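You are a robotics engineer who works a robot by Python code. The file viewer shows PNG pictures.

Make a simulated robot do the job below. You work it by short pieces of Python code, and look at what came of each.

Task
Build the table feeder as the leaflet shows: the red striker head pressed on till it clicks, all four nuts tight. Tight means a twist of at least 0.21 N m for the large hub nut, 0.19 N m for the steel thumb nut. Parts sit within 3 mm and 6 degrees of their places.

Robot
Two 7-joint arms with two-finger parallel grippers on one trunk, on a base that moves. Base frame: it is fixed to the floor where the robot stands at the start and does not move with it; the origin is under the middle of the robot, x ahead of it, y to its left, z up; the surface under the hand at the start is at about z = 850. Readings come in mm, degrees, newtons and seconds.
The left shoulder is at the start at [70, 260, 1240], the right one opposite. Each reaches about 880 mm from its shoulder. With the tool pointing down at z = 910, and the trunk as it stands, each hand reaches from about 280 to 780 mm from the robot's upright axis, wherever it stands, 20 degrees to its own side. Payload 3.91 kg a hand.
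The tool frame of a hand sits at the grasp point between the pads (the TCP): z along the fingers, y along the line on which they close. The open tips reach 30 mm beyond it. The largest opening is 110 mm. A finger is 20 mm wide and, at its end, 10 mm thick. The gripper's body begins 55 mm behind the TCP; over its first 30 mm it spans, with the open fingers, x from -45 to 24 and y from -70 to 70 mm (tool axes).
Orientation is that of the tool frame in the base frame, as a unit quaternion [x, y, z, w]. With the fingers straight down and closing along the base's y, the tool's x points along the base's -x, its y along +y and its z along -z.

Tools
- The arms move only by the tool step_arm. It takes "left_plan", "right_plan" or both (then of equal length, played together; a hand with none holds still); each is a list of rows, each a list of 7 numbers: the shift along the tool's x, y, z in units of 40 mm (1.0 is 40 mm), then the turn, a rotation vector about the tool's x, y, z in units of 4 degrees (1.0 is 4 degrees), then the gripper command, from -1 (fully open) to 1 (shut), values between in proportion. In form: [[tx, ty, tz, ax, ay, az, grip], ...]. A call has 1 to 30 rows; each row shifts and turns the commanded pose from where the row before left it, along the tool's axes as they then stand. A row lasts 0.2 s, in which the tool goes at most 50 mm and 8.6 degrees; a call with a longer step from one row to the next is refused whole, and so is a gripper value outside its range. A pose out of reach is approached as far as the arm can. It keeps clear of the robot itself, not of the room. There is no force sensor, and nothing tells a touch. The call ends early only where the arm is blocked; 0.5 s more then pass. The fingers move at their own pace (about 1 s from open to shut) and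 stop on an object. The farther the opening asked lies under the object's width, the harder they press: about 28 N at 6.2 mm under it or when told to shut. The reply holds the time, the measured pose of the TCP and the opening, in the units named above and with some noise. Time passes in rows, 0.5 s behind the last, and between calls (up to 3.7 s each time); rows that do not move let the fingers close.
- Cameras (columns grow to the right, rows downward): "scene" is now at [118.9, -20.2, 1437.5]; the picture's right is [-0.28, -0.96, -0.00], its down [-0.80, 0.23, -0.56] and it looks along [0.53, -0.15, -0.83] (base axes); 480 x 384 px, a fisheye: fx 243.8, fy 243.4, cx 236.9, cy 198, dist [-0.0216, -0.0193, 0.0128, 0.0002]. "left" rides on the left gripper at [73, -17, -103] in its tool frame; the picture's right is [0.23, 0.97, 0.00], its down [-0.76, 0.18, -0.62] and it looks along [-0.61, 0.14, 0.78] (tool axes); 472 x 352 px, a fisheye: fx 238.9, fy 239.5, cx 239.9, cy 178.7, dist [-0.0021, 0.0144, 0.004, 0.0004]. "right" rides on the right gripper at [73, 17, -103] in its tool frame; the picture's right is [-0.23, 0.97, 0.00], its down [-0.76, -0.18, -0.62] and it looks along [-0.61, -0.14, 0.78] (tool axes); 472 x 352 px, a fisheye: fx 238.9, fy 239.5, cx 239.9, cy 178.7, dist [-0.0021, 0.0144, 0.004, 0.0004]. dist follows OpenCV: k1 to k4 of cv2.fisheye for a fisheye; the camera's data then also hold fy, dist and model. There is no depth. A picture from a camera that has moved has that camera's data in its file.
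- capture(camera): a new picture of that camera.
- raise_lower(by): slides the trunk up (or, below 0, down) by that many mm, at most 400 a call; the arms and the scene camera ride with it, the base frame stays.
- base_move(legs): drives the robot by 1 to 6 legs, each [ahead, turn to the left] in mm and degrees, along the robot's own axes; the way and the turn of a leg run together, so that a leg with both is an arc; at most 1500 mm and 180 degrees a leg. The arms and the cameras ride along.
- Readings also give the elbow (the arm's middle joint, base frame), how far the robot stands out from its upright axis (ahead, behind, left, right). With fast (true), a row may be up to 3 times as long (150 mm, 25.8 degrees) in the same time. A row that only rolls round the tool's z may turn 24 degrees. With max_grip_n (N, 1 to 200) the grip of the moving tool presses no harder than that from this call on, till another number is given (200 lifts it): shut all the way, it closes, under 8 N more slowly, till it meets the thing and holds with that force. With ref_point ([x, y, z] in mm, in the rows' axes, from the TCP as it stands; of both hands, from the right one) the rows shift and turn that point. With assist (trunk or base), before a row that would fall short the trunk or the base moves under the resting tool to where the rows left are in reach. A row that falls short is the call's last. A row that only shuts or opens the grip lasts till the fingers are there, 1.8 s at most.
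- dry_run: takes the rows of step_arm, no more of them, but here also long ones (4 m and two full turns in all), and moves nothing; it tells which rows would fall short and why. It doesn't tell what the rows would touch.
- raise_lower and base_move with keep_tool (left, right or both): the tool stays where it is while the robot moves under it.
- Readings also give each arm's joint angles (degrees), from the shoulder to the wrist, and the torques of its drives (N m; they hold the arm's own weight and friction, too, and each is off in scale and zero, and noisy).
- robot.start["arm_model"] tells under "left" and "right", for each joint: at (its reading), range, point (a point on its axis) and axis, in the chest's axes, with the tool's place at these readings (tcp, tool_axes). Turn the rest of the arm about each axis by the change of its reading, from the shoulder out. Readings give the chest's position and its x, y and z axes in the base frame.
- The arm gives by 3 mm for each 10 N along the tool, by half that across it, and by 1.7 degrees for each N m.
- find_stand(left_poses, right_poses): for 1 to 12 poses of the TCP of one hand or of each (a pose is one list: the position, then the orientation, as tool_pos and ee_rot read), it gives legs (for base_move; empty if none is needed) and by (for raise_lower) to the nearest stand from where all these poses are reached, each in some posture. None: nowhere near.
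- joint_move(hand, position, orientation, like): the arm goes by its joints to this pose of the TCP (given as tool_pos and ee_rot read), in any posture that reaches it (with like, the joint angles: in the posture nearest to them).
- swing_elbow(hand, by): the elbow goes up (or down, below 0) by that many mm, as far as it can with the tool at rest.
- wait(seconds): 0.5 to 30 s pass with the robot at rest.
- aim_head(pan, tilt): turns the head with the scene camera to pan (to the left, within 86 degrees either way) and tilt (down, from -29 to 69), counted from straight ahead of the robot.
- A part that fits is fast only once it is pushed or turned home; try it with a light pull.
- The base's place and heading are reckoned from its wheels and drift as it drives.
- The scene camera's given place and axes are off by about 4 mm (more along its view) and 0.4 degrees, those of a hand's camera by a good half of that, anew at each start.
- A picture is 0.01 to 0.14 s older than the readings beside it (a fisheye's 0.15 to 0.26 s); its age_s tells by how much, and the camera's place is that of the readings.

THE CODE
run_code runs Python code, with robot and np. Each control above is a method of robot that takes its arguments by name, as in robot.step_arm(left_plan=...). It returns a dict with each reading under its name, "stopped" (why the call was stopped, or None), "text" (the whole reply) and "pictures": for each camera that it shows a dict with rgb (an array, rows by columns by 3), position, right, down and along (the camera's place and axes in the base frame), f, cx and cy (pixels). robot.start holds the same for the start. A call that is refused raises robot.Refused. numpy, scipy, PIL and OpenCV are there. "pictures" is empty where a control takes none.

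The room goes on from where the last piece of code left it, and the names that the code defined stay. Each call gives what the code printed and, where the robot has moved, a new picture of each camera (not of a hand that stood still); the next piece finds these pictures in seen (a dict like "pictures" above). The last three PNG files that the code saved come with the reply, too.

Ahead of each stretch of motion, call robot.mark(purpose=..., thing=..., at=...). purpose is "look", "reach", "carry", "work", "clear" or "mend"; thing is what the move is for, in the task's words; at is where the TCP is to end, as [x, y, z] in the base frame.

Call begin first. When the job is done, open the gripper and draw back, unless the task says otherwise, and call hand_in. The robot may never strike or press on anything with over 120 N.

Request:
begin()

```text
The code runs in /workdir/runs/start0.
time_s: 0.0
left_tool_pos: [454.9, -47.1, 1320.9]
left_ee_rot: [-0.001, 1.0, 0.0, 0.0]
left_width: 110.2
left_joint angles: [153.9, -12.3, -126.7, 78.0, -46.4, 71.0, -171.7]
left_joint torques: [12.28, 9.75, 1.15, -5.93, -0.04, 0.06, -0.07]
left_elbow: [247.0, 153.5, 1560.2]
right_tool_pos: [360.0, -460.8, 1191.1]
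right_ee_rot: [0.0, 1.0, -0.001, 0.0]
right_width: 110.0
right_joint angles: [-7.1, 128.2, 19.0, 123.2, -74.1, 36.0, 137.4]
right_joint torques: [9.24, 13.81, 7.38, -5.35, -0.27, 0.08, 0.38]
right_elbow: [129.8, -550.9, 1475.6]
trunk travel left (down, up): [-750.0, 190.0]
robot x, y, heading: [-0.3, -1.0, 0.1]
stands out: [500.0, 284.0, 328.0, 636.0]
chest position: [1.0, -0.2, 1240.4]
chest axes: [[1.0, 0.0, -0.0001], [0.0, 1.0, 0.0003], [0.0001, -0.0003, 1.0]]
head pan, tilt: [-16.1, 56.2]
at 0 s; pictures: scene, right, left
```

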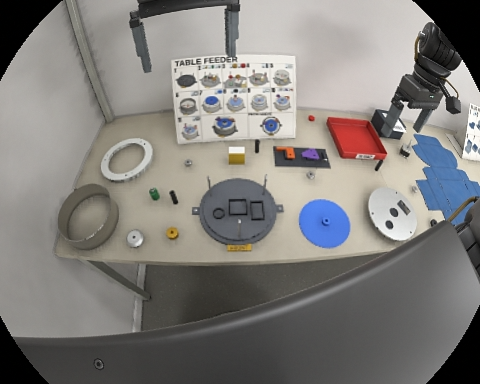

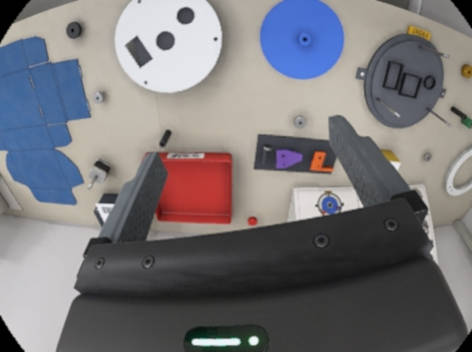

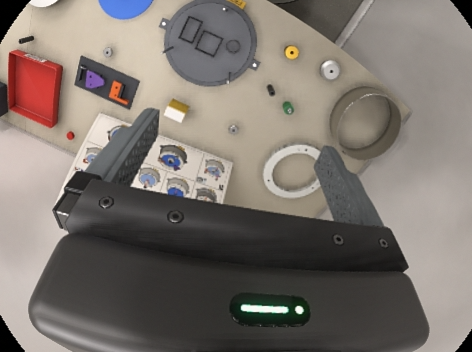

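```python
import os, json
from PIL import Image
print(os.getcwd(), os.listdir('.'))
s=robot.start
for k,v in s.items():
    if k not in('pictures',): print(k, v if k!='text' else '')
for c,p in s['pictures'].items():
    print(c,{k:v for k,v in p.items() if k!='rgb'})
print([m for m in dir(robot) if not m.startswith('_')])
im=Image.fromarray(s['pictures']['scene']['rgb'])
im.resize((1440,1152),Image.LANCZOS).save('a.png')
im.crop((160,45,310,150)).resize((1500,1050),Image.BICUBIC).save('b.png')
```

```text
/workdir/runs/start0 ['now.json', '.link', '.new', '.mark', '.shown', 'printed.txt', 'pics']
stopped None
text 
time_s 0.0
left_tool_pos [454.9, -47.1, 1320.9]
left_ee_rot [-0.001, 1.0, 0.0, 0.0]
left_width 110.2
left_joint angles [153.9, -12.3, -126.7, 78.0, -46.4, 71.0, -171.7]
left_joint torques [12.28, 9.75, 1.15, -5.93, -0.04, 0.06, -0.07]
left_elbow [247.0, 153.5, 1560.2]
right_tool_pos [360.0, -460.8, 1191.1]
right_ee_rot [0.0, 1.0, -0.001, 0.0]
right_width 110.0
right_joint angles [-7.1, 128.2, 19.0, 123.2, -74.1, 36.0, 137.4]
right_joint torques [9.24, 13.81, 7.38, -5.35, -0.27, 0.08, 0.38]
right_elbow [129.8, -550.9, 1475.6]
trunk travel left (down, up) [-750.0, 190.0]
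robot x, y, heading [-0.3, -1.0, 0.1]
stands out [500.0, 284.0, 328.0, 636.0]
chest position [1.0, -0.2, 1240.4]
chest axes [[1.0, 0.0, -0.0001], [0.0, 1.0, 0.0003], [0.0001, -0.0003, 1.0]]
head pan, tilt [-16.1, 56.2]
arm_model {'left': {'at': [153.95, -12.34, -126.75, 78.03, -46.39, 70.96, -171.73], 'range': [[-66.0, 170.0], [-23.0, 147.0], [-147.0, 147.0], [2.0, 144.0], [-84.0, 84.0], [-115.0, 115.0], [-172.0, 172.0]], 'point': [[69.8, 188.1, 0.0], [69.8, 260.5, 0.0], [118.5, 236.2, 99.7], [246.5, 155.4, 319.2], [382.1, -34.0, 296.3], [454.6, -44.6, 270.9], [454.6, -44.6, 215.9]], 'axis': [[0.0, -1.0, 0.0003], [-0.8985, 0.0001, 0.4391], [-0.4289, 0.2135, -0.8778], [0.7761, 0.5844, -0.2371], [-0.3237, 0.0465, -0.945], [0.1433, 0.9897, -0.0004], [0.0009, 0.0003, 1.0]], 'slides': [False, False, False, False, False, False, False], 'tcp': [454.5, -44.6, 80.9], 'tool_axes': [[-1.0, -0.0004, 0.0009], [-0.0004, 1.0, -0.0003], [-0.0009, -0.0003, -1.0]]}, 'right': {'at': [-7.14, 128.25, 18.99, 123.16, -74.06, 36.05, 137.44], 'range': [[-66.0, 170.0], [-23.0, 147.0], [-147.0, 147.0], [2.0, 144.0], [-84.0, 84.0], [-115.0, 115.0], [-172.0, 172.0]], 'point': [[69.8, -187.5, 0.1], [69.8, -259.8, 0.1], [78.6, -349.0, 69.9], [129.0, -550.7, 236.9], [326.1, -428.8, 203.6], [359.7, -459.8, 141.0], [359.7, -459.8, 86.0]], 'axis': [[0.0, -1.0, 0.0003], [-0.9923, 0.0, 0.1241], [0.0768, -0.7852, 0.6145], [-0.2308, 0.5856, 0.7771], [0.5949, -0.5471, 0.5889], [0.677, 0.736, -0.0002], [0.0003, -0.0005, -1.0]], 'slides': [False, False, False, False, False, False, False], 'tcp': [359.8, -459.9, -49.0], 'tool_axes': [[-1.0, 0.001, -0.0003], [0.001, 1.0, -0.0005], [0.0003, -0.0005, -1.0]]}}
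scene {'position': array([ 118.9,  -20.2, 1437.5]), 'right': array([-2.775e-01, -9.607e-01, -2.000e-04]), 'down': array([-0.7984,  0.2307, -0.5561]), 'along': array([ 0.5343, -0.1542, -0.8311]), 'f': 243.8, 'cx': 236.9, 'cy': 198.0, 'fy': 243.4, 'dist': array([-0.0216, -0.0193,  0.0128,  0.0002]), 'model': 'fisheye', 'age_s': 0.168}
right {'position': array([ 287.3, -443.5, 1293.3]), 'right': array([ 2.283e-01,  9.735e-01, -2.000e-04]), 'down': array([ 0.761 , -0.1784,  0.6236]), 'along': array([ 0.6072, -0.1426, -0.7817]), 'f': 238.9, 'cx': 239.9, 'cy': 178.7, 'fy': 239.5, 'dist': array([-0.0021,  0.0144,  0.004 ,  0.0004]), 'model': 'fisheye', 'age_s': 0.232}
left {'position': array([ 380.6,  -62.6, 1423.5]), 'right': array([-0.2271,  0.9738,  0.0015]), 'down': array([0.7632, 0.1771, 0.6214]), 'along': array([ 0.6049,  0.1422, -0.7835]), 'f': 238.9, 'cx': 239.9, 'cy': 178.7, 'fy': 239.5, 'dist': array([-0.0021,  0.0144,  0.004 ,  0.0004]), 'model': 'fisheye', 'age_s': 0.204}
['Refused', 'start']
at 0 s; pictures: a.png, b.png
```

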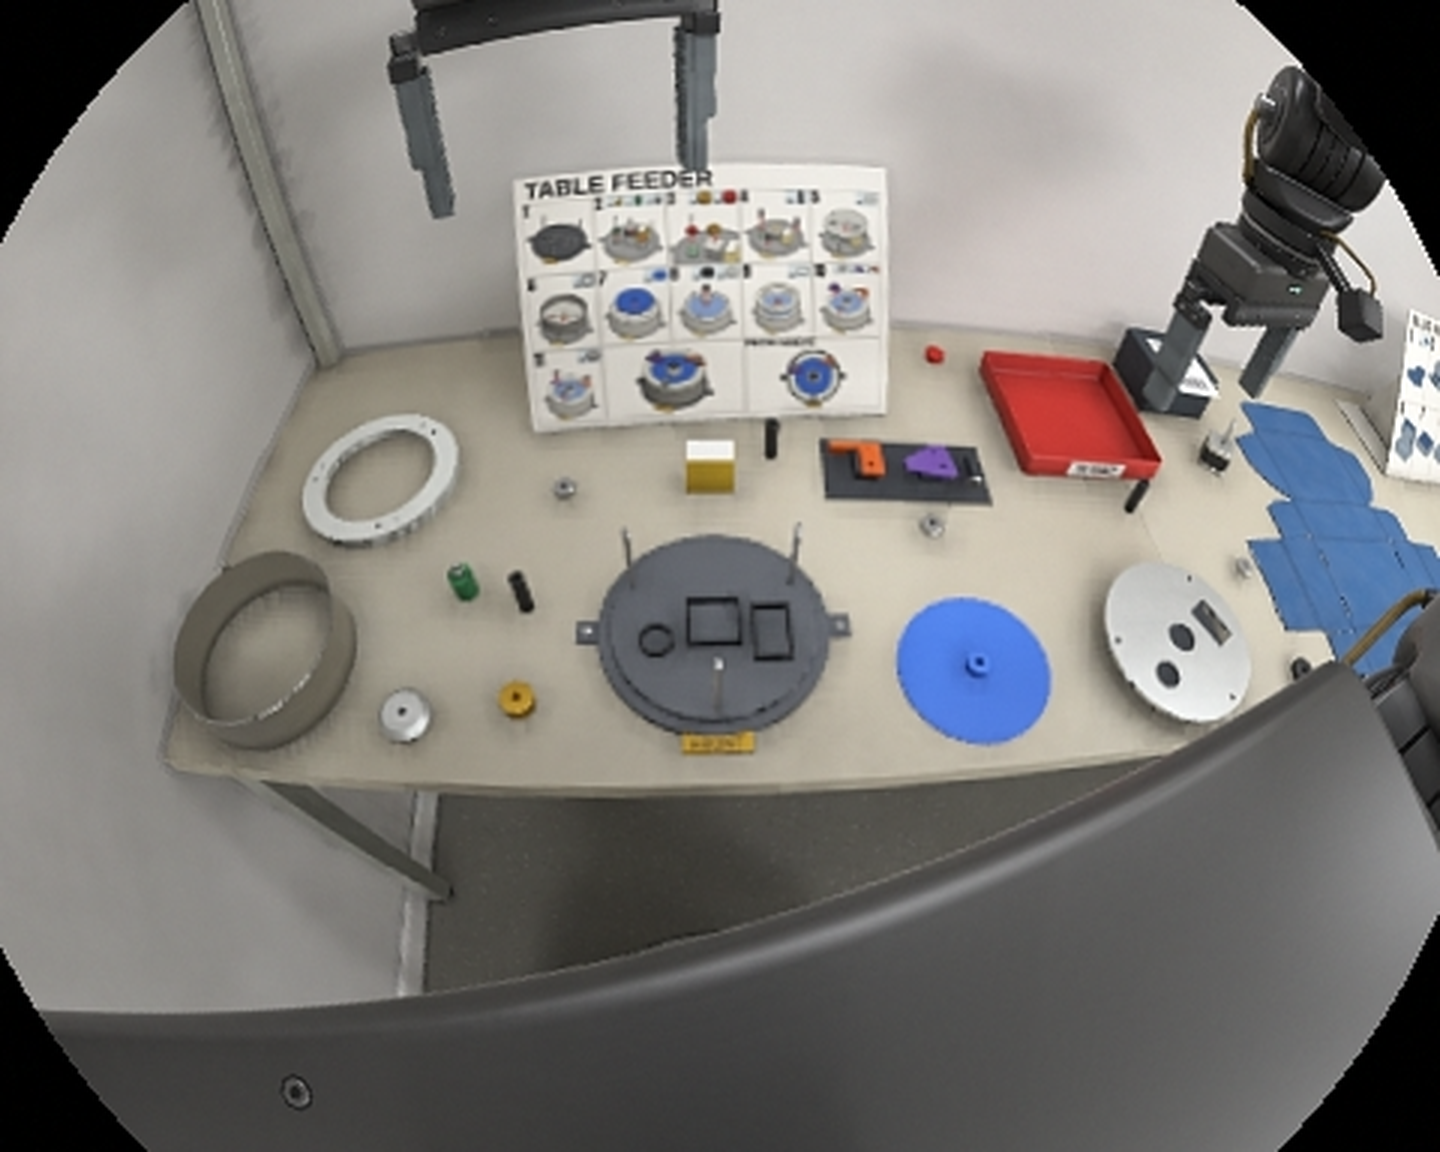

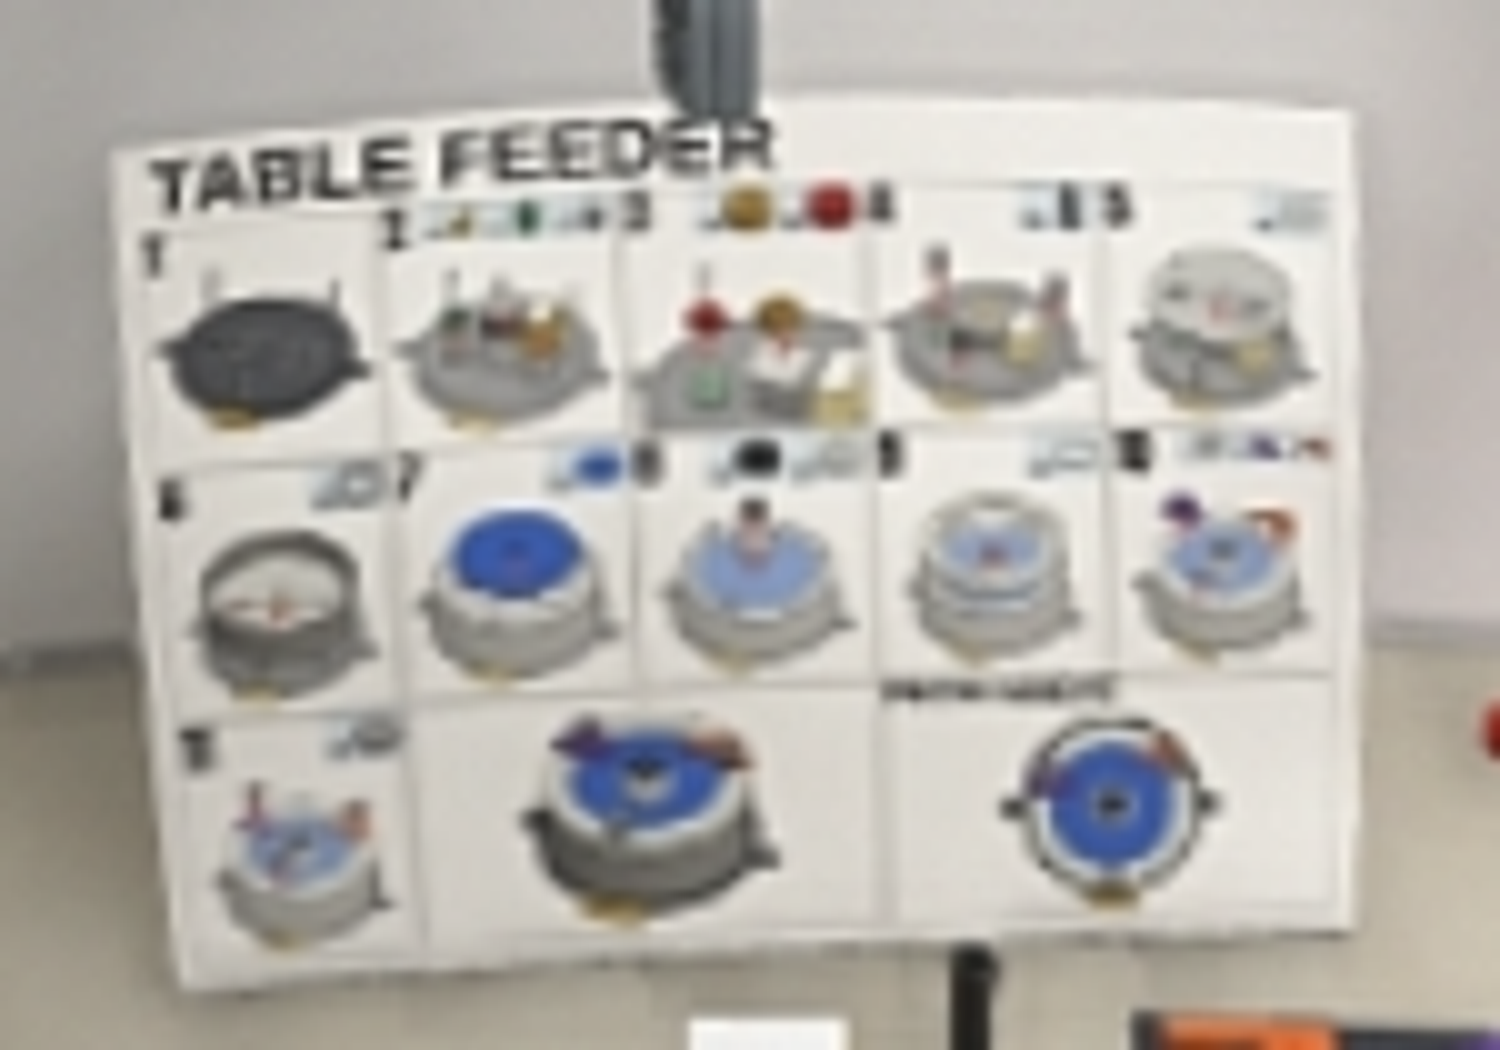

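```python
lib = r'''
import numpy as np, cv2
from PIL import Image, ImageDraw
from scipy.spatial.transform import Rotation as Rot
from scipy.optimize import least_squares
def camR(p):
    R=np.stack([p['right'],p['down'],p['along']],1).astype(float)
    u,s,vt=np.linalg.svd(R); return u@vt
def proj(p,X):
    X=np.asarray(X,float); c=(X-np.asarray(p['position']))@camR(p)
    r=np.hypot(c[...,0],c[...,1]); th=np.arctan2(r,c[...,2]); k=p['dist']
    td=th*(1+k[0]*th**2+k[1]*th**4+k[2]*th**6+k[3]*th**8)
    s=td/np.maximum(r,1e-9)
    return np.stack([p['f']*c[...,0]*s+p['cx'],p['fy']*c[...,1]*s+p['cy']],-1)
def ray(p,uv):
    uv=np.asarray(uv,float); x=(uv[...,0]-p['cx'])/p['f']; y=(uv[...,1]-p['cy'])/p['fy']
    td=np.hypot(x,y); th=td.copy(); k=p['dist']
    for i in range(12):
        f=th*(1+k[0]*th**2+k[1]*th**4+k[2]*th**6+k[3]*th**8)-td
        d=1+3*k[0]*th**2+5*k[1]*th**4+7*k[2]*th**6+9*k[3]*th**8
        th=th-f/d
    s=np.sin(th)/np.maximum(td,1e-9)
    return np.stack([x*s,y*s,np.cos(th)],-1)@camR(p).T
def hit(p,uv,z):
    d=ray(p,uv); o=np.asarray(p['position']); t=(z-o[2])/d[...,2]
    return o+d*t[...,None]
def tri(obs):
    A=np.zeros((3,3)); b=np.zeros(3)
    for p,uv in obs:
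        d=ray(p,uv); M=np.eye(3)-np.outer(d,d); A+=M; b+=M@np.asarray(p['position'])
    X=np.linalg.solve(A,b)
    return X,[np.round(proj(p,X)-np.array(uv),1) for p,uv in obs]
def plane_view(p,O,U,V,w,h,res,interp=cv2.INTER_CUBIC):
    a,b=np.meshgrid(np.arange(int(w/res))*res,np.arange(int(h/res))*res)
    X=np.asarray(O,float)+a[...,None]*np.asarray(U,float)+b[...,None]*np.asarray(V,float)
    uv=proj(p,X).astype(np.float32)
    return cv2.remap(np.ascontiguousarray(p['rgb']),uv[...,0],uv[...,1],interp)
def top(p,x0,x1,y0,y1,z,res,grid=50,name=None):
    # up = +x, left = +y
    im=plane_view(p,[x1,y1,z],[0,-1,0],[-1,0,0],y1-y0,x1-x0,res)
    im=Image.fromarray(im); d=ImageDraw.Draw(im,'RGBA')
    if grid:
        for x in np.arange(np.ceil(x0/grid)*grid,x1,grid):
            v=(x1-x)/res; d.line([(0,v),(im.width,v)],fill=(0,255,255,70)); d.text((2,v),str(int(x)),fill=(255,0,0))
        for y in np.arange(np.ceil(y0/grid)*grid,y1,grid):
            u=(y1-y)/res; d.line([(u,0),(u,im.height)],fill=(0,255,255,70)); d.text((u+1,2),str(int(y)),fill=(255,0,0))
    if name: im.save(name)
    return im
def zoom(p,box,s,name=None,pts=None,lines=None,grid=10,gamma=1.0):
    x0,y0,x1,y1=box
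    a,b=np.meshgrid(x0+np.arange(int((x1-x0)*s))/s,y0+np.arange(int((y1-y0)*s))/s)
    im=cv2.remap(np.ascontiguousarray(p['rgb']),a.astype(np.float32),b.astype(np.float32),cv2.INTER_CUBIC)
    if gamma!=1: im=(255*(im/255.)**gamma)
    im=Image.fromarray(np.clip(im,0,255).astype(np.uint8)); d=ImageDraw.Draw(im,'RGBA')
    if grid:
        for x in np.arange(np.ceil(x0/grid)*grid,x1,grid):
            u=(x-x0)*s; d.line([(u,0),(u,8)],fill=(255,0,0,255)); d.text((u+2,8),str(int(x)),fill=(255,0,0))
        for y in np.arange(np.ceil(y0/grid)*grid,y1,grid):
            v=(y-y0)*s; d.line([(0,v),(8,v)],fill=(255,0,0,255)); d.text((10,v-5),str(int(y)),fill=(255,0,0))
    for X in (pts if pts is not None else []):
        u,v=(proj(p,X)-[x0,y0])*s; d.line([(u-5,v),(u+5,v)],fill=(255,0,255,255)); d.line([(u,v-5),(u,v+5)],fill=(255,0,255,255))
    for L in (lines if lines is not None else []):
        q=(proj(p,np.array(L))-[x0,y0])*s; d.line([tuple(t) for t in q],fill=(0,255,0,200))
    if name: im.save(name)
    return im
def circ(c,r,n=60):
    t=np.linspace(0,2*np.pi,n); return np.array(c,float)+r*np.stack([np.cos(t),np.sin(t),0*t],1)
'''
open('lib.py','w').write(lib); exec(lib)
P0=s['pictures']
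def avg(cam,n=6):
    ps=[robot.capture(camera=cam) for i in range(n)]
    ps=[q['pictures'][cam] for q in ps]
    o=dict(ps[-1]); o['rgb']=np.clip(np.mean([q['rgb'].astype(float) for q in ps],0)+.5,0,255).astype(np.uint8)
    for k in('position','right','down','along'): o[k]=np.mean([q[k] for q in ps],0)
    o['n']=ps
    return o
S0=avg('scene',4)
print([q['position'] for q in S0['n']], np.std([q['rgb'].astype(float) for q in S0['n']],0).mean())
top(S0,150,900,-900,500,850,1.0,name='a.png')
top(P0['right'],150,900,-900,500,850,1.0,name='b.png')
top(P0['left'],150,900,-900,500,850,1.0,name='c.png')
r=robot.capture(camera='scene'); print(r['text'])
```

```text
[array([ 118.9,  -20.2, 1437.5]), array([ 118.9,  -20.2, 1437.5]), array([ 118.9,  -20.2, 1437.5]), array([ 118.9,  -20.2, 1437.5])] 0.5901516373163634
taken
at 0 s; pictures: a.png, b.png, c.png
```

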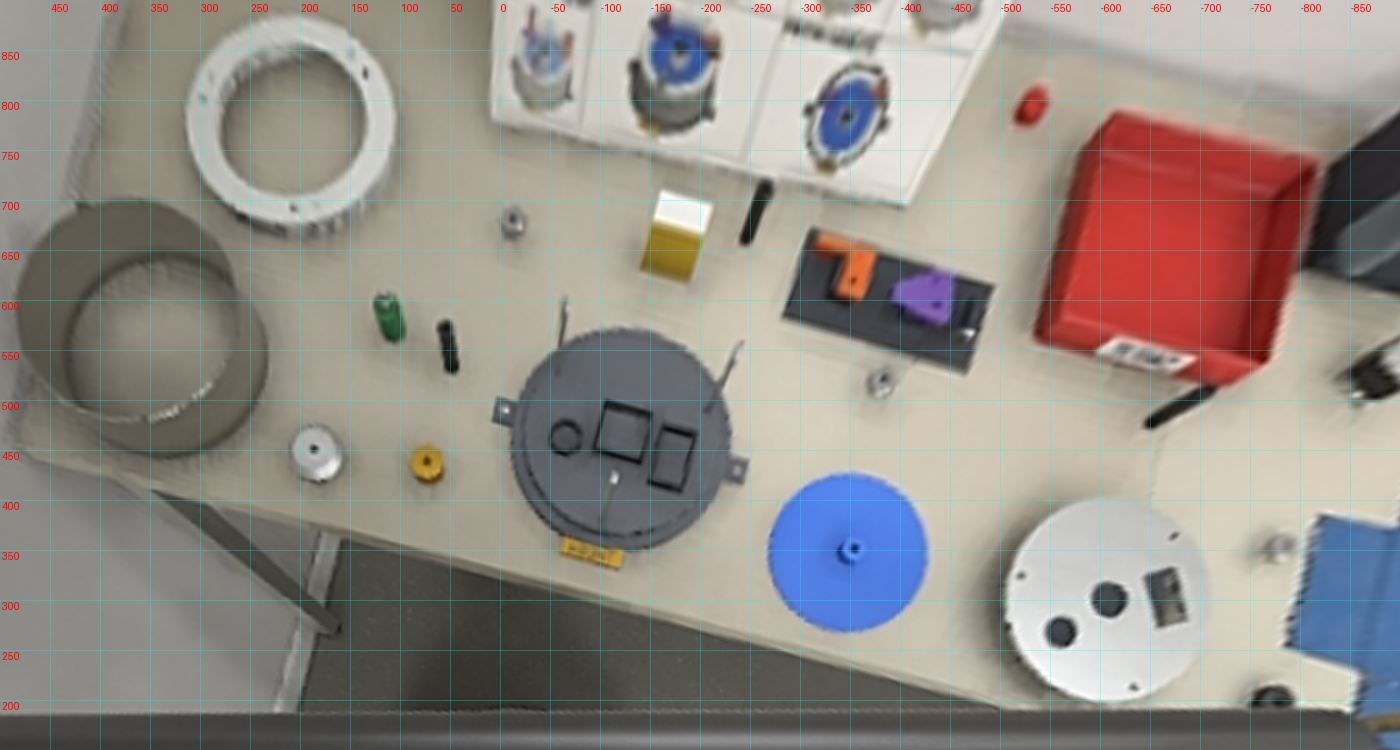

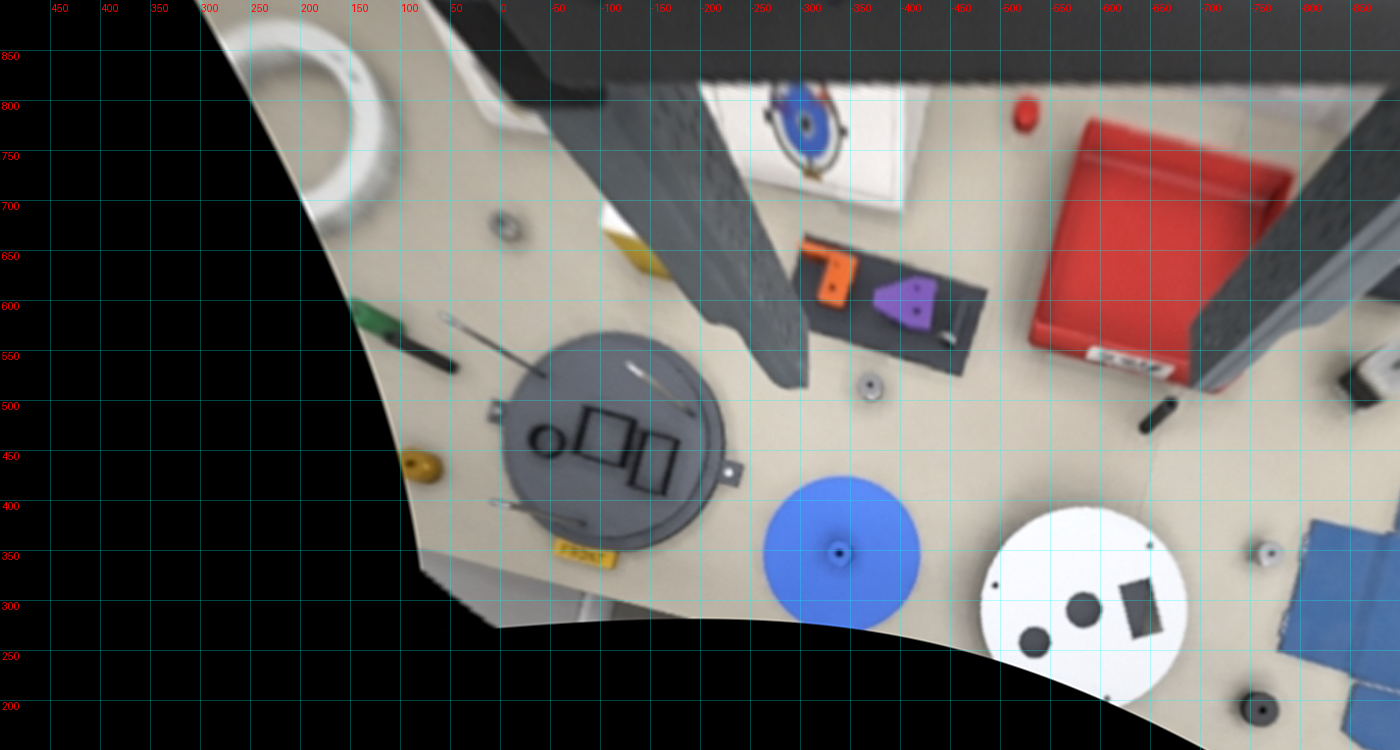

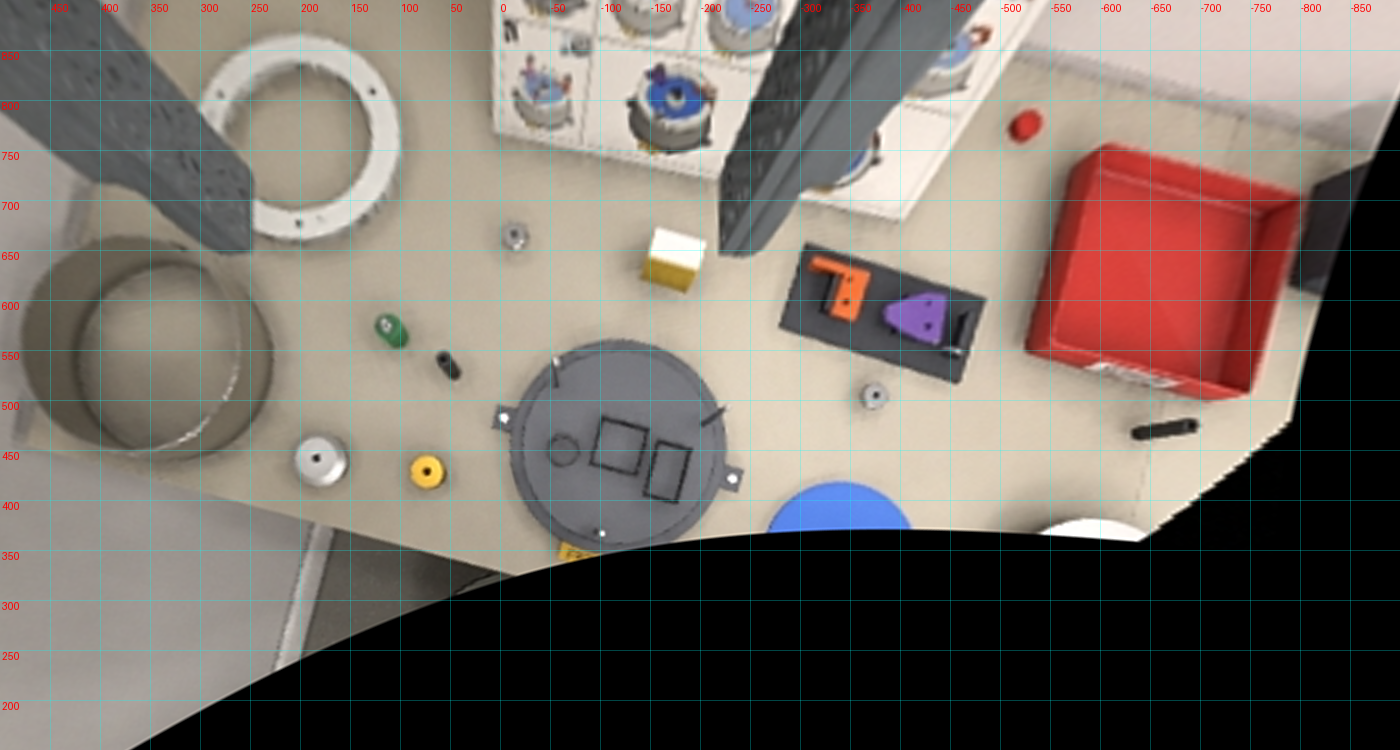

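```python
L0=avg('left',4); R0=avg('right',4)
zoom(S0,(40,120,280,270),6,'a.png')
zoom(S0,(260,100,480,260),6.5,'b.png')
zoom(L0,(40,0,400,210),4,'c.png')
```

```text
at 0 s; pictures: a.png, b.png, c.png
```

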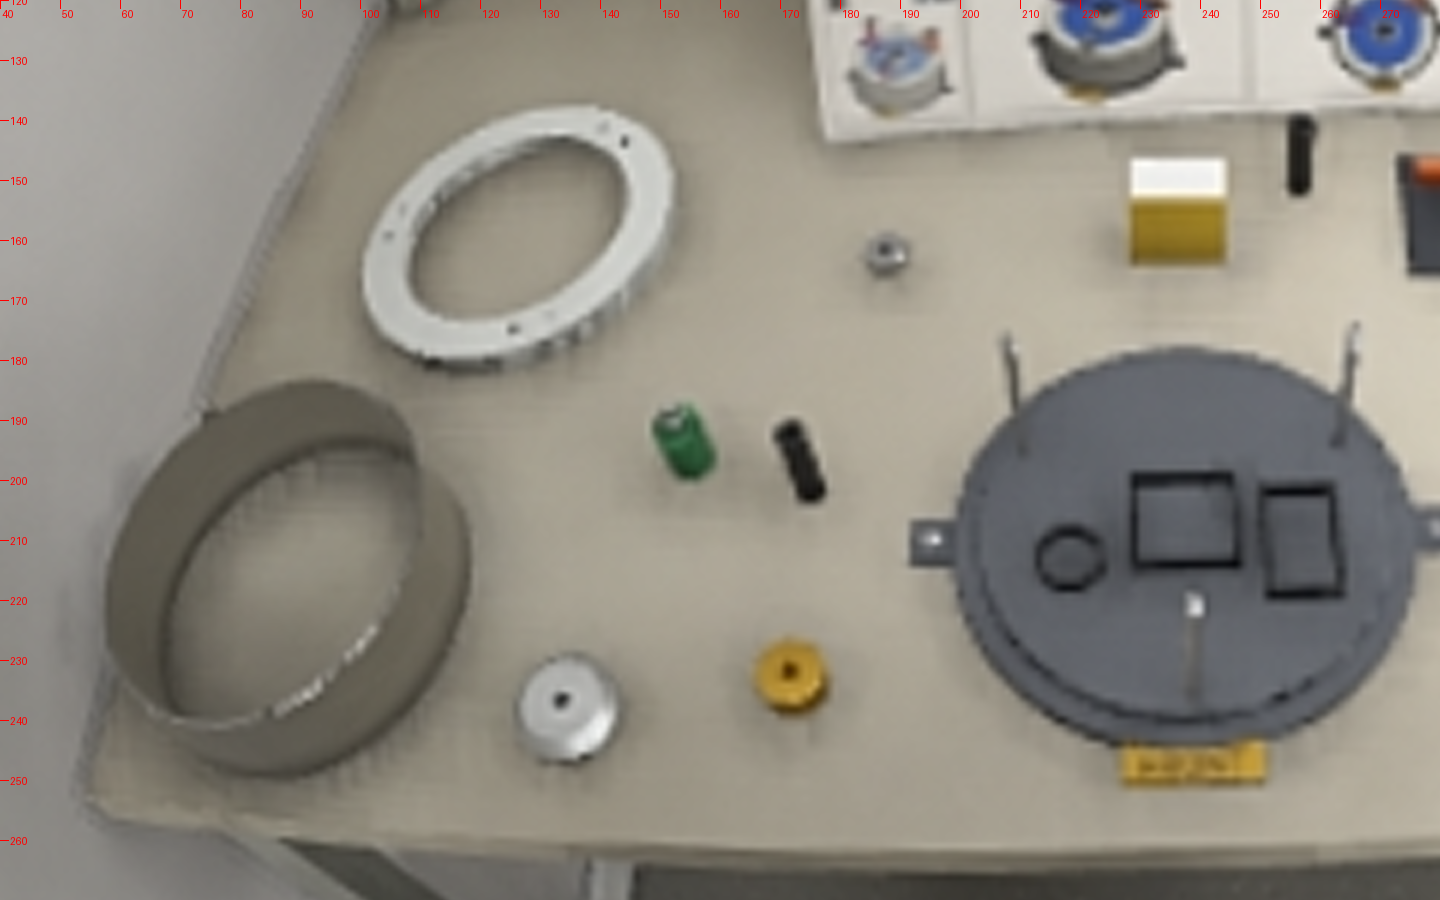

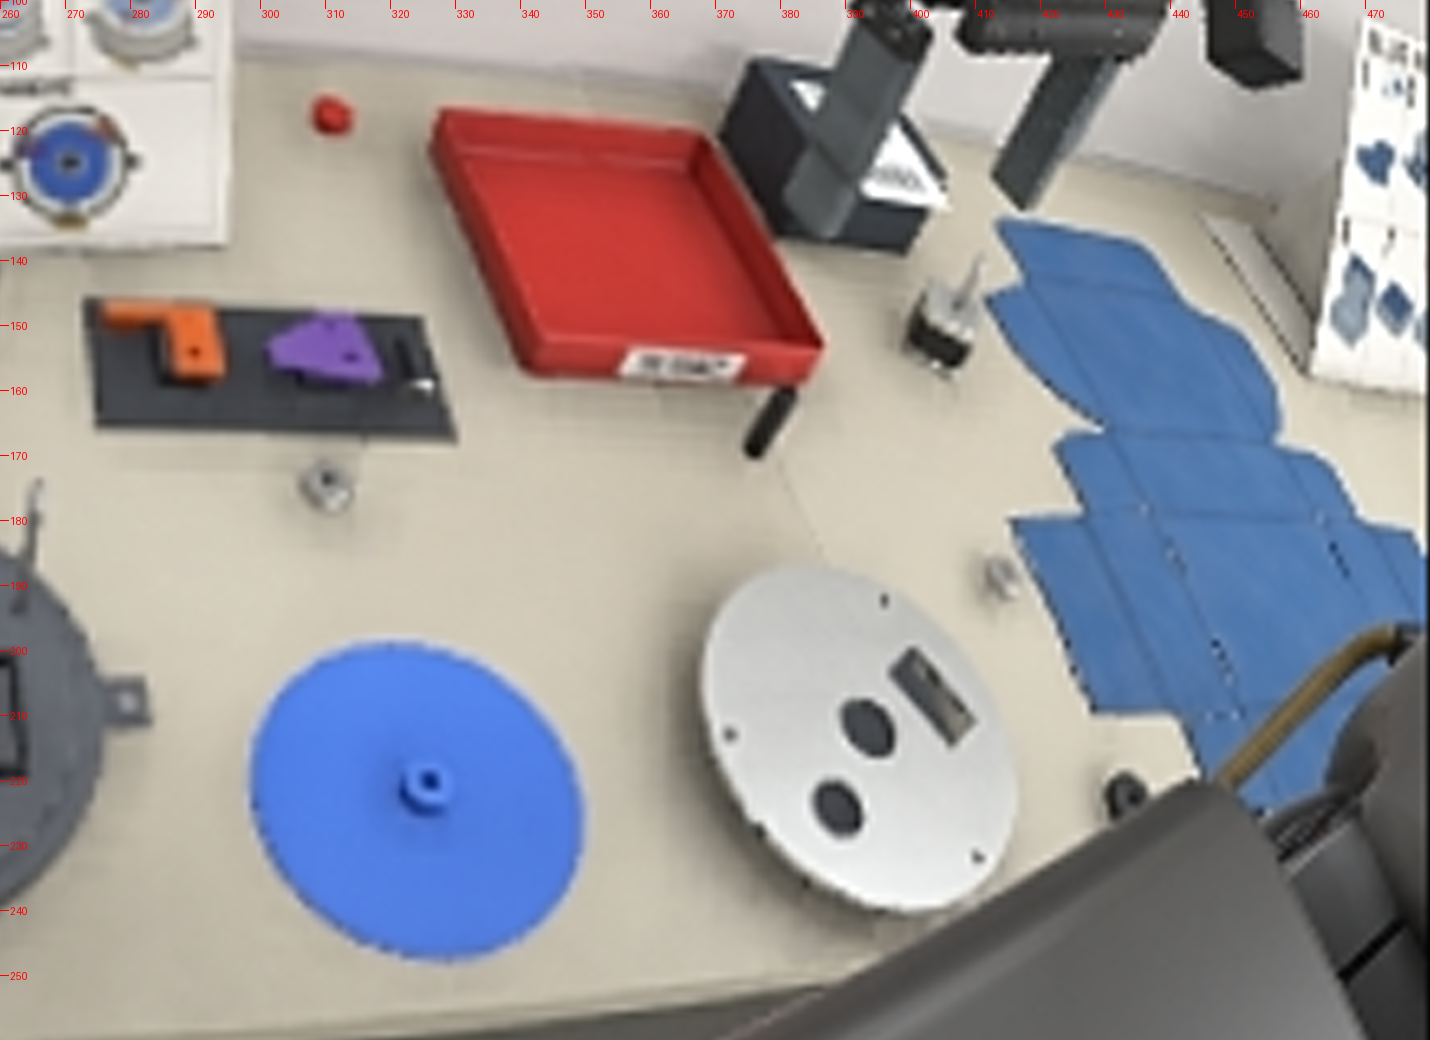

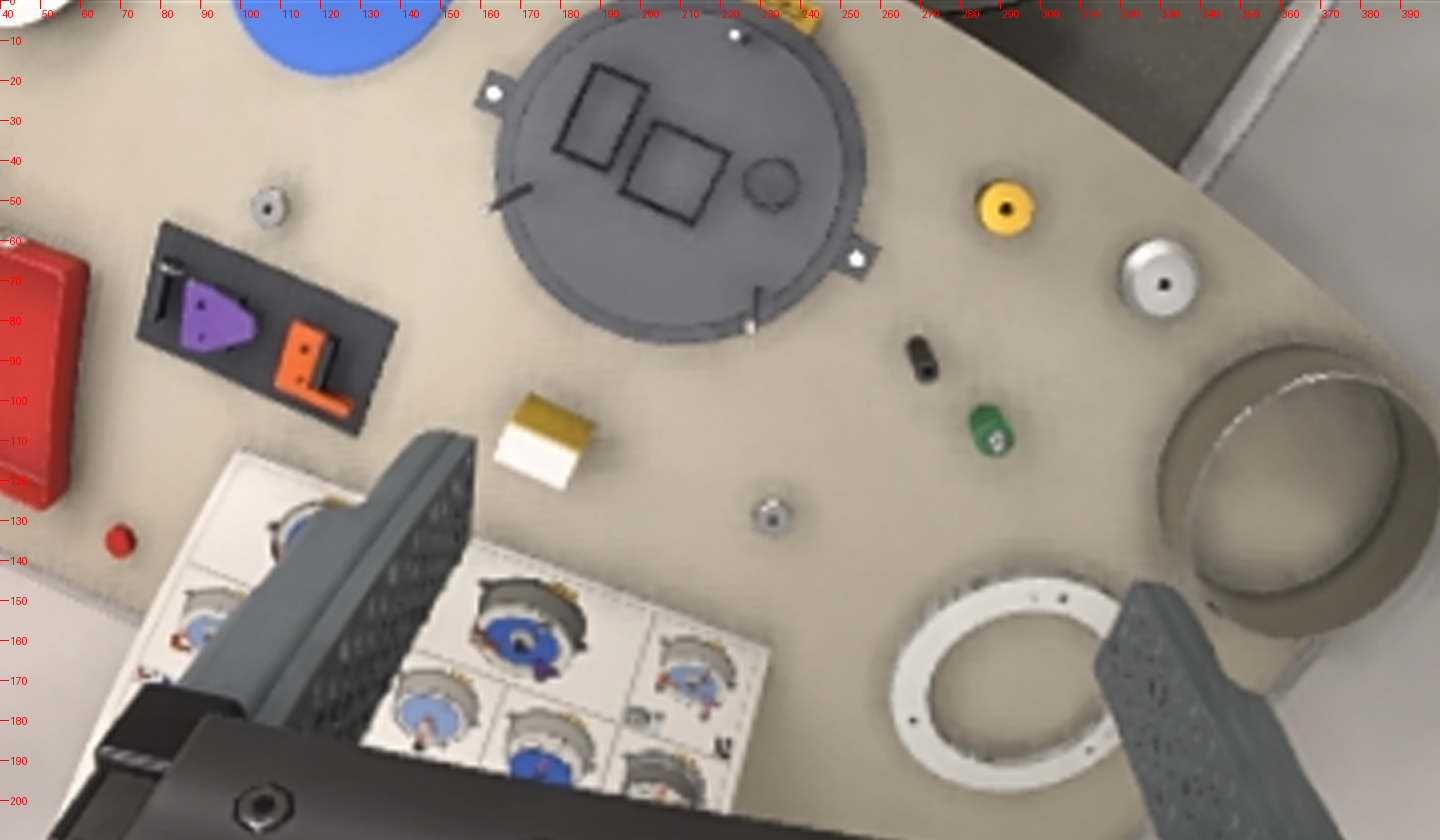

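```python
zoom(R0,(40,0,280,235),5,'a.png')
zoom(R0,(240,0,472,235),5,'b.png')
```

```text
at 0 s; pictures: a.png, b.png
```

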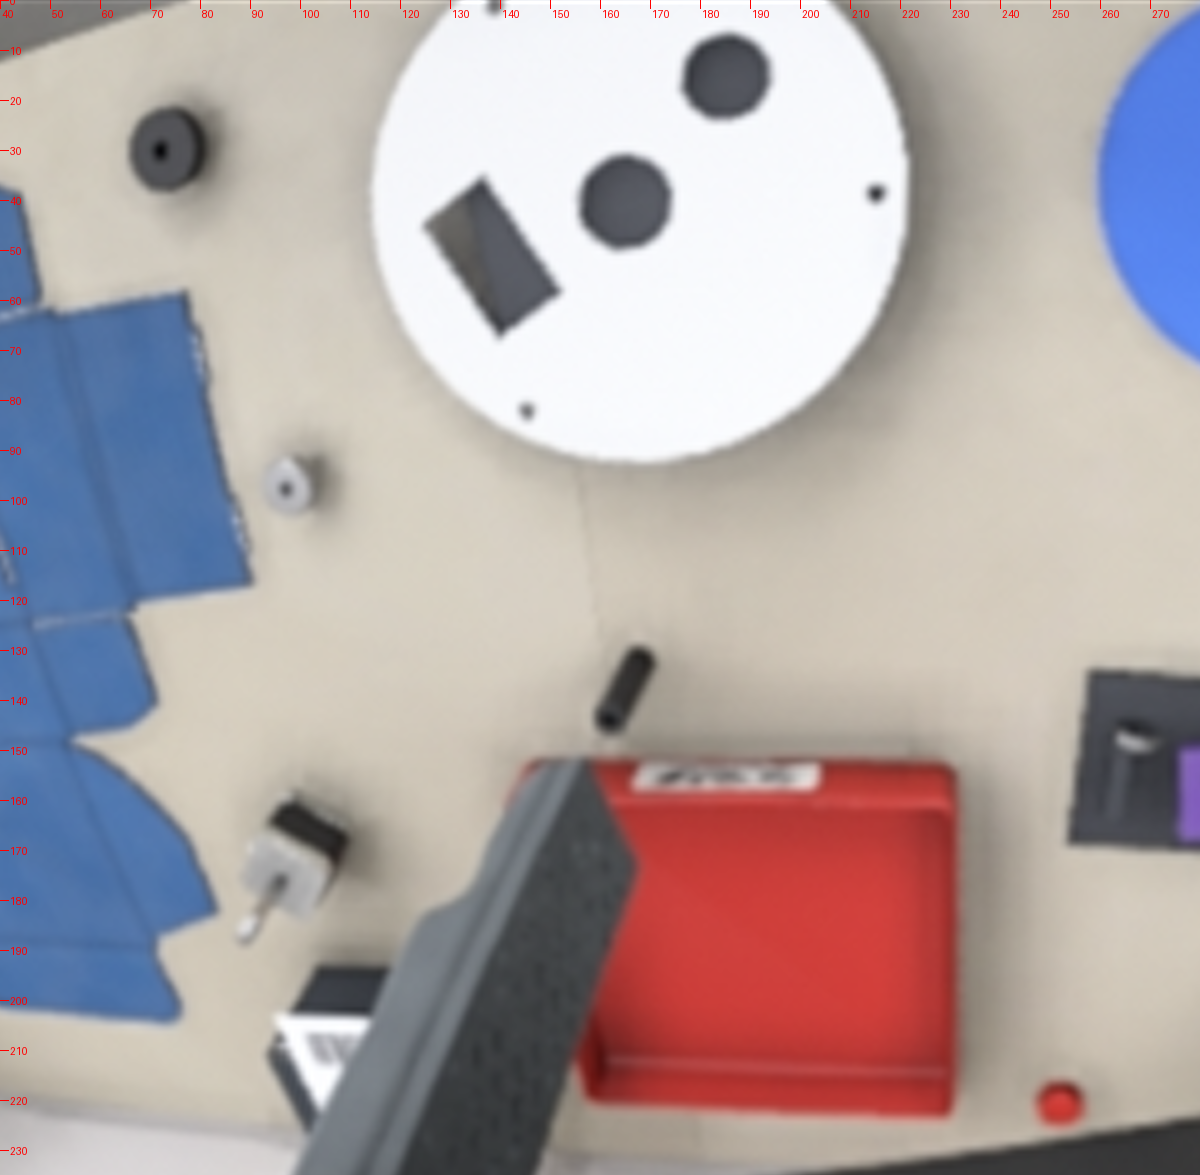

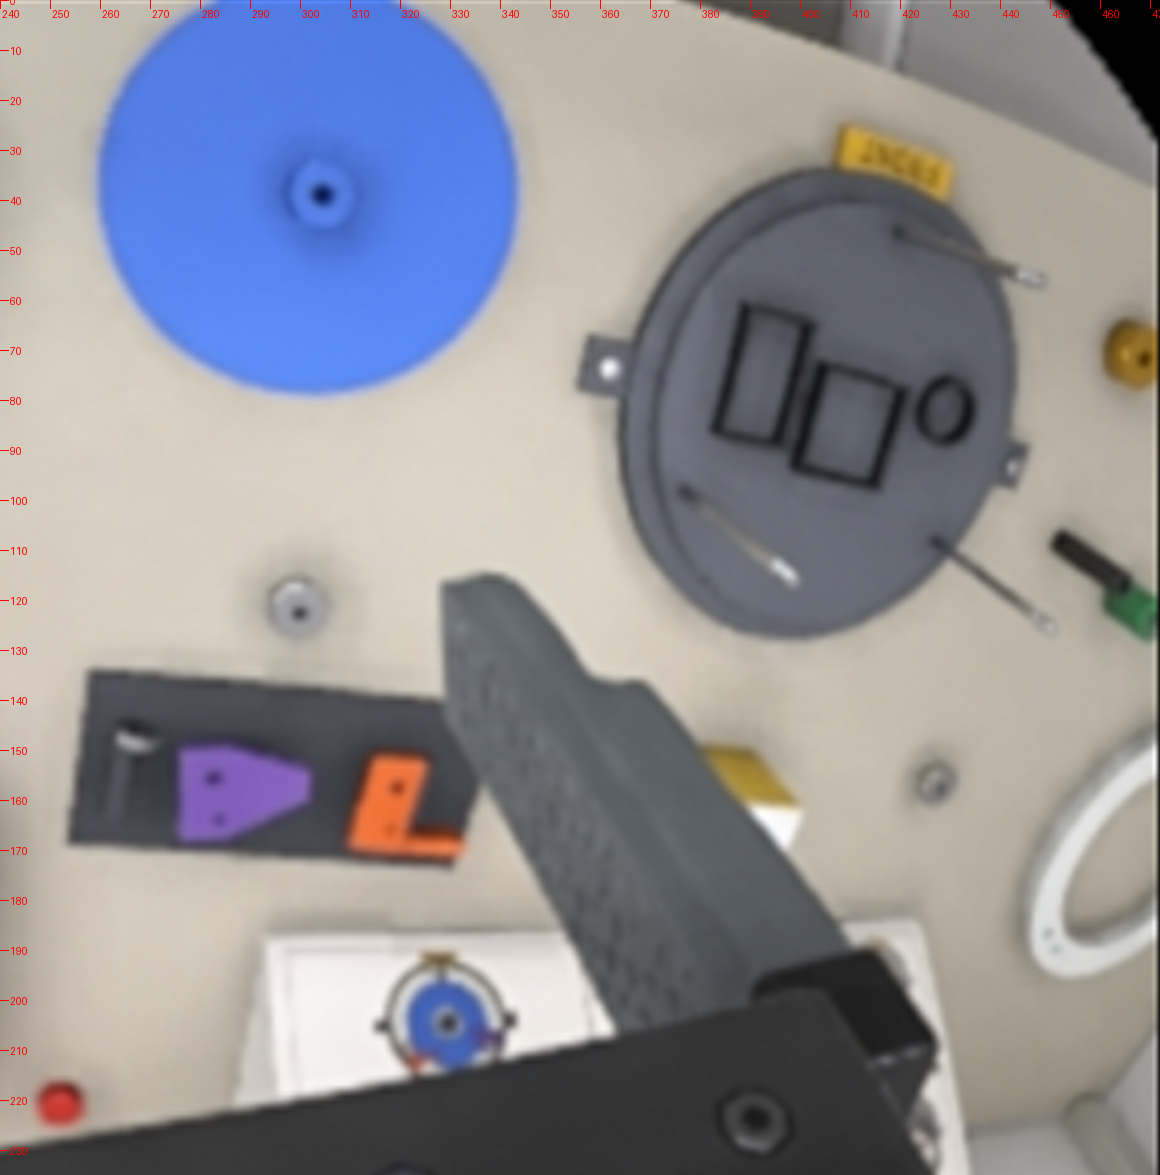

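```python
F={
'boltL':dict(S=(195.5,210.0),L=(254,64.8),R=(442.6,93.2)),
'boltR':dict(S=(279.4,208.0),L=(163.3,23.3),R=(361.8,73.6)),
'brass':dict(S=(171.7,231.8),L=(291.5,52),R=(468.8,71.6)),
'cone':dict(S=(133.7,236.7),L=(331,71)),
'nut1':dict(S=(187.5,161.5),L=(233,129.8)),
'nut2':dict(S=(310.5,173.7),L=(106.8,52.3),R=(299.8,122.4)),
'nut3':dict(S=(414.5,187.5),R=(97,97.6)),
'bluehub':dict(S=(326.2,220.2),R=(304.4,38.8)),
'leafBL':dict(S=(177.7,143.8),L=(232.5,162.5),R=(424,184)),
'leafBR':dict(S=(295.4,137.8),L=(100,112.3),R=(293,187)),
'matFL':dict(S=(272.8,145.8),L=(129.5,109.3),R=(330.8,173.4)),
'matFR':dict(S=(325.2,148.8),L=(74.3,84.3),R=(253.6,168.6)),
'matNR':dict(S=(330.3,168),L=(81,55),R=(257.8,133.8)),
'matNL':dict(S=(274.9,165.8),L=(139.5,81)),
'deckA':dict(S=(372.3,212.9),R=(215.2,38.6)),
'deckB':dict(S=(396,192.3),R=(145.4,82.2)),
'deckC':dict(S=(410.5,231.8),R=(138.8,1)),
'black':dict(S=(433.2,222.5),R=(72,30)),
'tipL':dict(S=(207.7,175.8),L=(227.5,82.3),R=(450.8,126.2)),
'tipR':dict(S=(265.8,174.2),L=(161.3,52.5),R=(399.4,116.2)),
'tipF':dict(S=(239,219.3),L=(223.8,8.8),R=(448.6,56.2)),
'footL':dict(S=(210.3,195.3),L=(229.5,72.3),R=(427,108.2)),
'footR':dict(S=(263,193.3),L=(173,47),R=(377,98.4)),
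'footF':dict(S=(239,236.7),L=(226.3,9.8),R=(419.6,46.4)),
'ringA':dict(S=(125.7,174.7),L=(305.8,149.5)),
'ringB':dict(S=(144,143.5),L=(268.3,180)),
'ringC':dict(S=(104.8,159.2),L=(312.3,187.5)),
'red':dict(S=(311.2,117.3),L=(70,135.3),R=(252,221)),
'mtip':dict(S=(410.8,139.5),R=(88.5,187.8)),
'soltip':dict(S=(152.3,189),L=(289.3,110.3)),
'sp1top':dict(S=(171.5,191.8),L=(271.6,92.5),R=(464,116)),
'sp3top':dict(S=(380.5,161),R=(161.8,143.8)),
}
C={'S':S0,'L':L0,'R':R0}
for k,v in F.items():
    X,res=tri([(C[c],uv) for c,uv in v.items()]); print(k,X.round(1),[r.tolist() for r in res])
```

```text
boltL [483.3  -5.3 859.4] [[0.1, 0.2], [-0.5, 0.8], [0.3, -0.7]]
boltR [ 423.6 -231.6  859.2] [[-0.2, 0.5], [-1.0, 0.9], [0.5, -0.7]]
brass [429.   69.5 867.4] [[0.3, 0.1], [-0.2, 0.8], [0.3, -0.6]]
cone [440.5 178.  867.8] [[0.5, 0.1], [0.5, 0.3]]
nut1 [650.  -15.  882.5] [[0.6, -0.0], [0.7, 0.3]]
nut2 [ 505.5 -370.7  867.4] [[-0.1, 1.1], [-1.6, 1.4], [0.9, -0.5]]
nut3 [ 343.7 -749.   879.2] [[0.3, 0.2], [0.5, 0.3]]
bluehub [ 344.2 -343.5  868.9] [[-0.0, -0.0], [-0.0, -0.1]]
leafBL [767.6   6.9 858.5] [[0.6, 0.3], [0.1, 1.1], [0.3, -0.6]]
leafBR [ 680.1 -400.7  857.3] [[-0.2, 1.1], [-1.4, 1.2], [0.7, -0.4]]
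matFL [ 658.5 -304.2  858.7] [[0.2, 1.2], [-1.2, 1.5], [0.9, -0.3]]
matFR [ 602.1 -484.   859. ] [[-0.3, 1.0], [-1.7, 1.2], [0.8, -0.6]]
matNR [ 518.6 -458.3  856.1] [[-0.3, 0.9], [-1.7, 1.4], [0.8, -0.9]]
matNL [ 566.9 -271.7  870.3] [[-0.4, 0.1], [-0.5, -0.1]]
deckA [ 312.6 -490.8  885.5] [[-0.1, -0.1], [-0.1, -0.1]]
deckB [ 349.1 -632.1  887.2] [[-0.1, -0.0], [-0.1, -0.1]]
deckC [ 207.8 -593.2  888.2] [[-0.3, -0.2], [-0.5, -0.4]]
black [ 196.6 -743.6  874. ] [[0.4, 0.1], [0.7, 0.3]]
tipL [514.3 -57.3 954.4] [[0.3, 0.5], [-0.6, 1.3], [0.6, -0.8]]
tipR [ 476.2 -200.   955.3] [[-0.2, 0.9], [-1.6, 1.5], [0.9, -0.8]]
tipF [371.4 -96.6 954.3] [[-0.6, 0.6], [-1.5, 0.6], [0.5, -0.4]]
footL [513.9 -56.6 866.9] [[0.4, 0.4], [-0.5, 1.3], [0.5, -0.8]]
footR [ 476.8 -199.8  868.1] [[-0.4, 1.0], [-1.8, 1.3], [0.8, -0.7]]
footF [370.5 -96.3 866.8] [[-0.8, -0.2], [-1.0, 0.5], [0.0, -1.2]]
ringA [663.  192.1 878.3] [[0.9, 0.2], [0.9, 0.6]]
ringB [787.2 122.5 881.2] [[1.2, 0.2], [1.3, 0.8]]
ringC [831.2 305.5 820.3] [[1.6, 0.4], [1.6, 1.2]]
red [ 772.9 -520.6  862.3] [[0.5, 1.4], [-1.0, 1.7], [1.1, -0.1]]
mtip [ 512.5 -849.1  939.5] [[0.5, 0.6], [0.8, 1.1]]
soltip [557.5 100.4 903.2] [[0.7, 0.1], [0.7, 0.4]]
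sp1top [529.7  46.4 900.7] [[0.9, 1.1], [-0.1, 1.3], [0.7, 0.1]]
sp3top [ 473.8 -644.4  899.9] [[0.2, 0.2], [0.3, 0.4]]
at 0 s; pictures: none, as the robot has not moved
```

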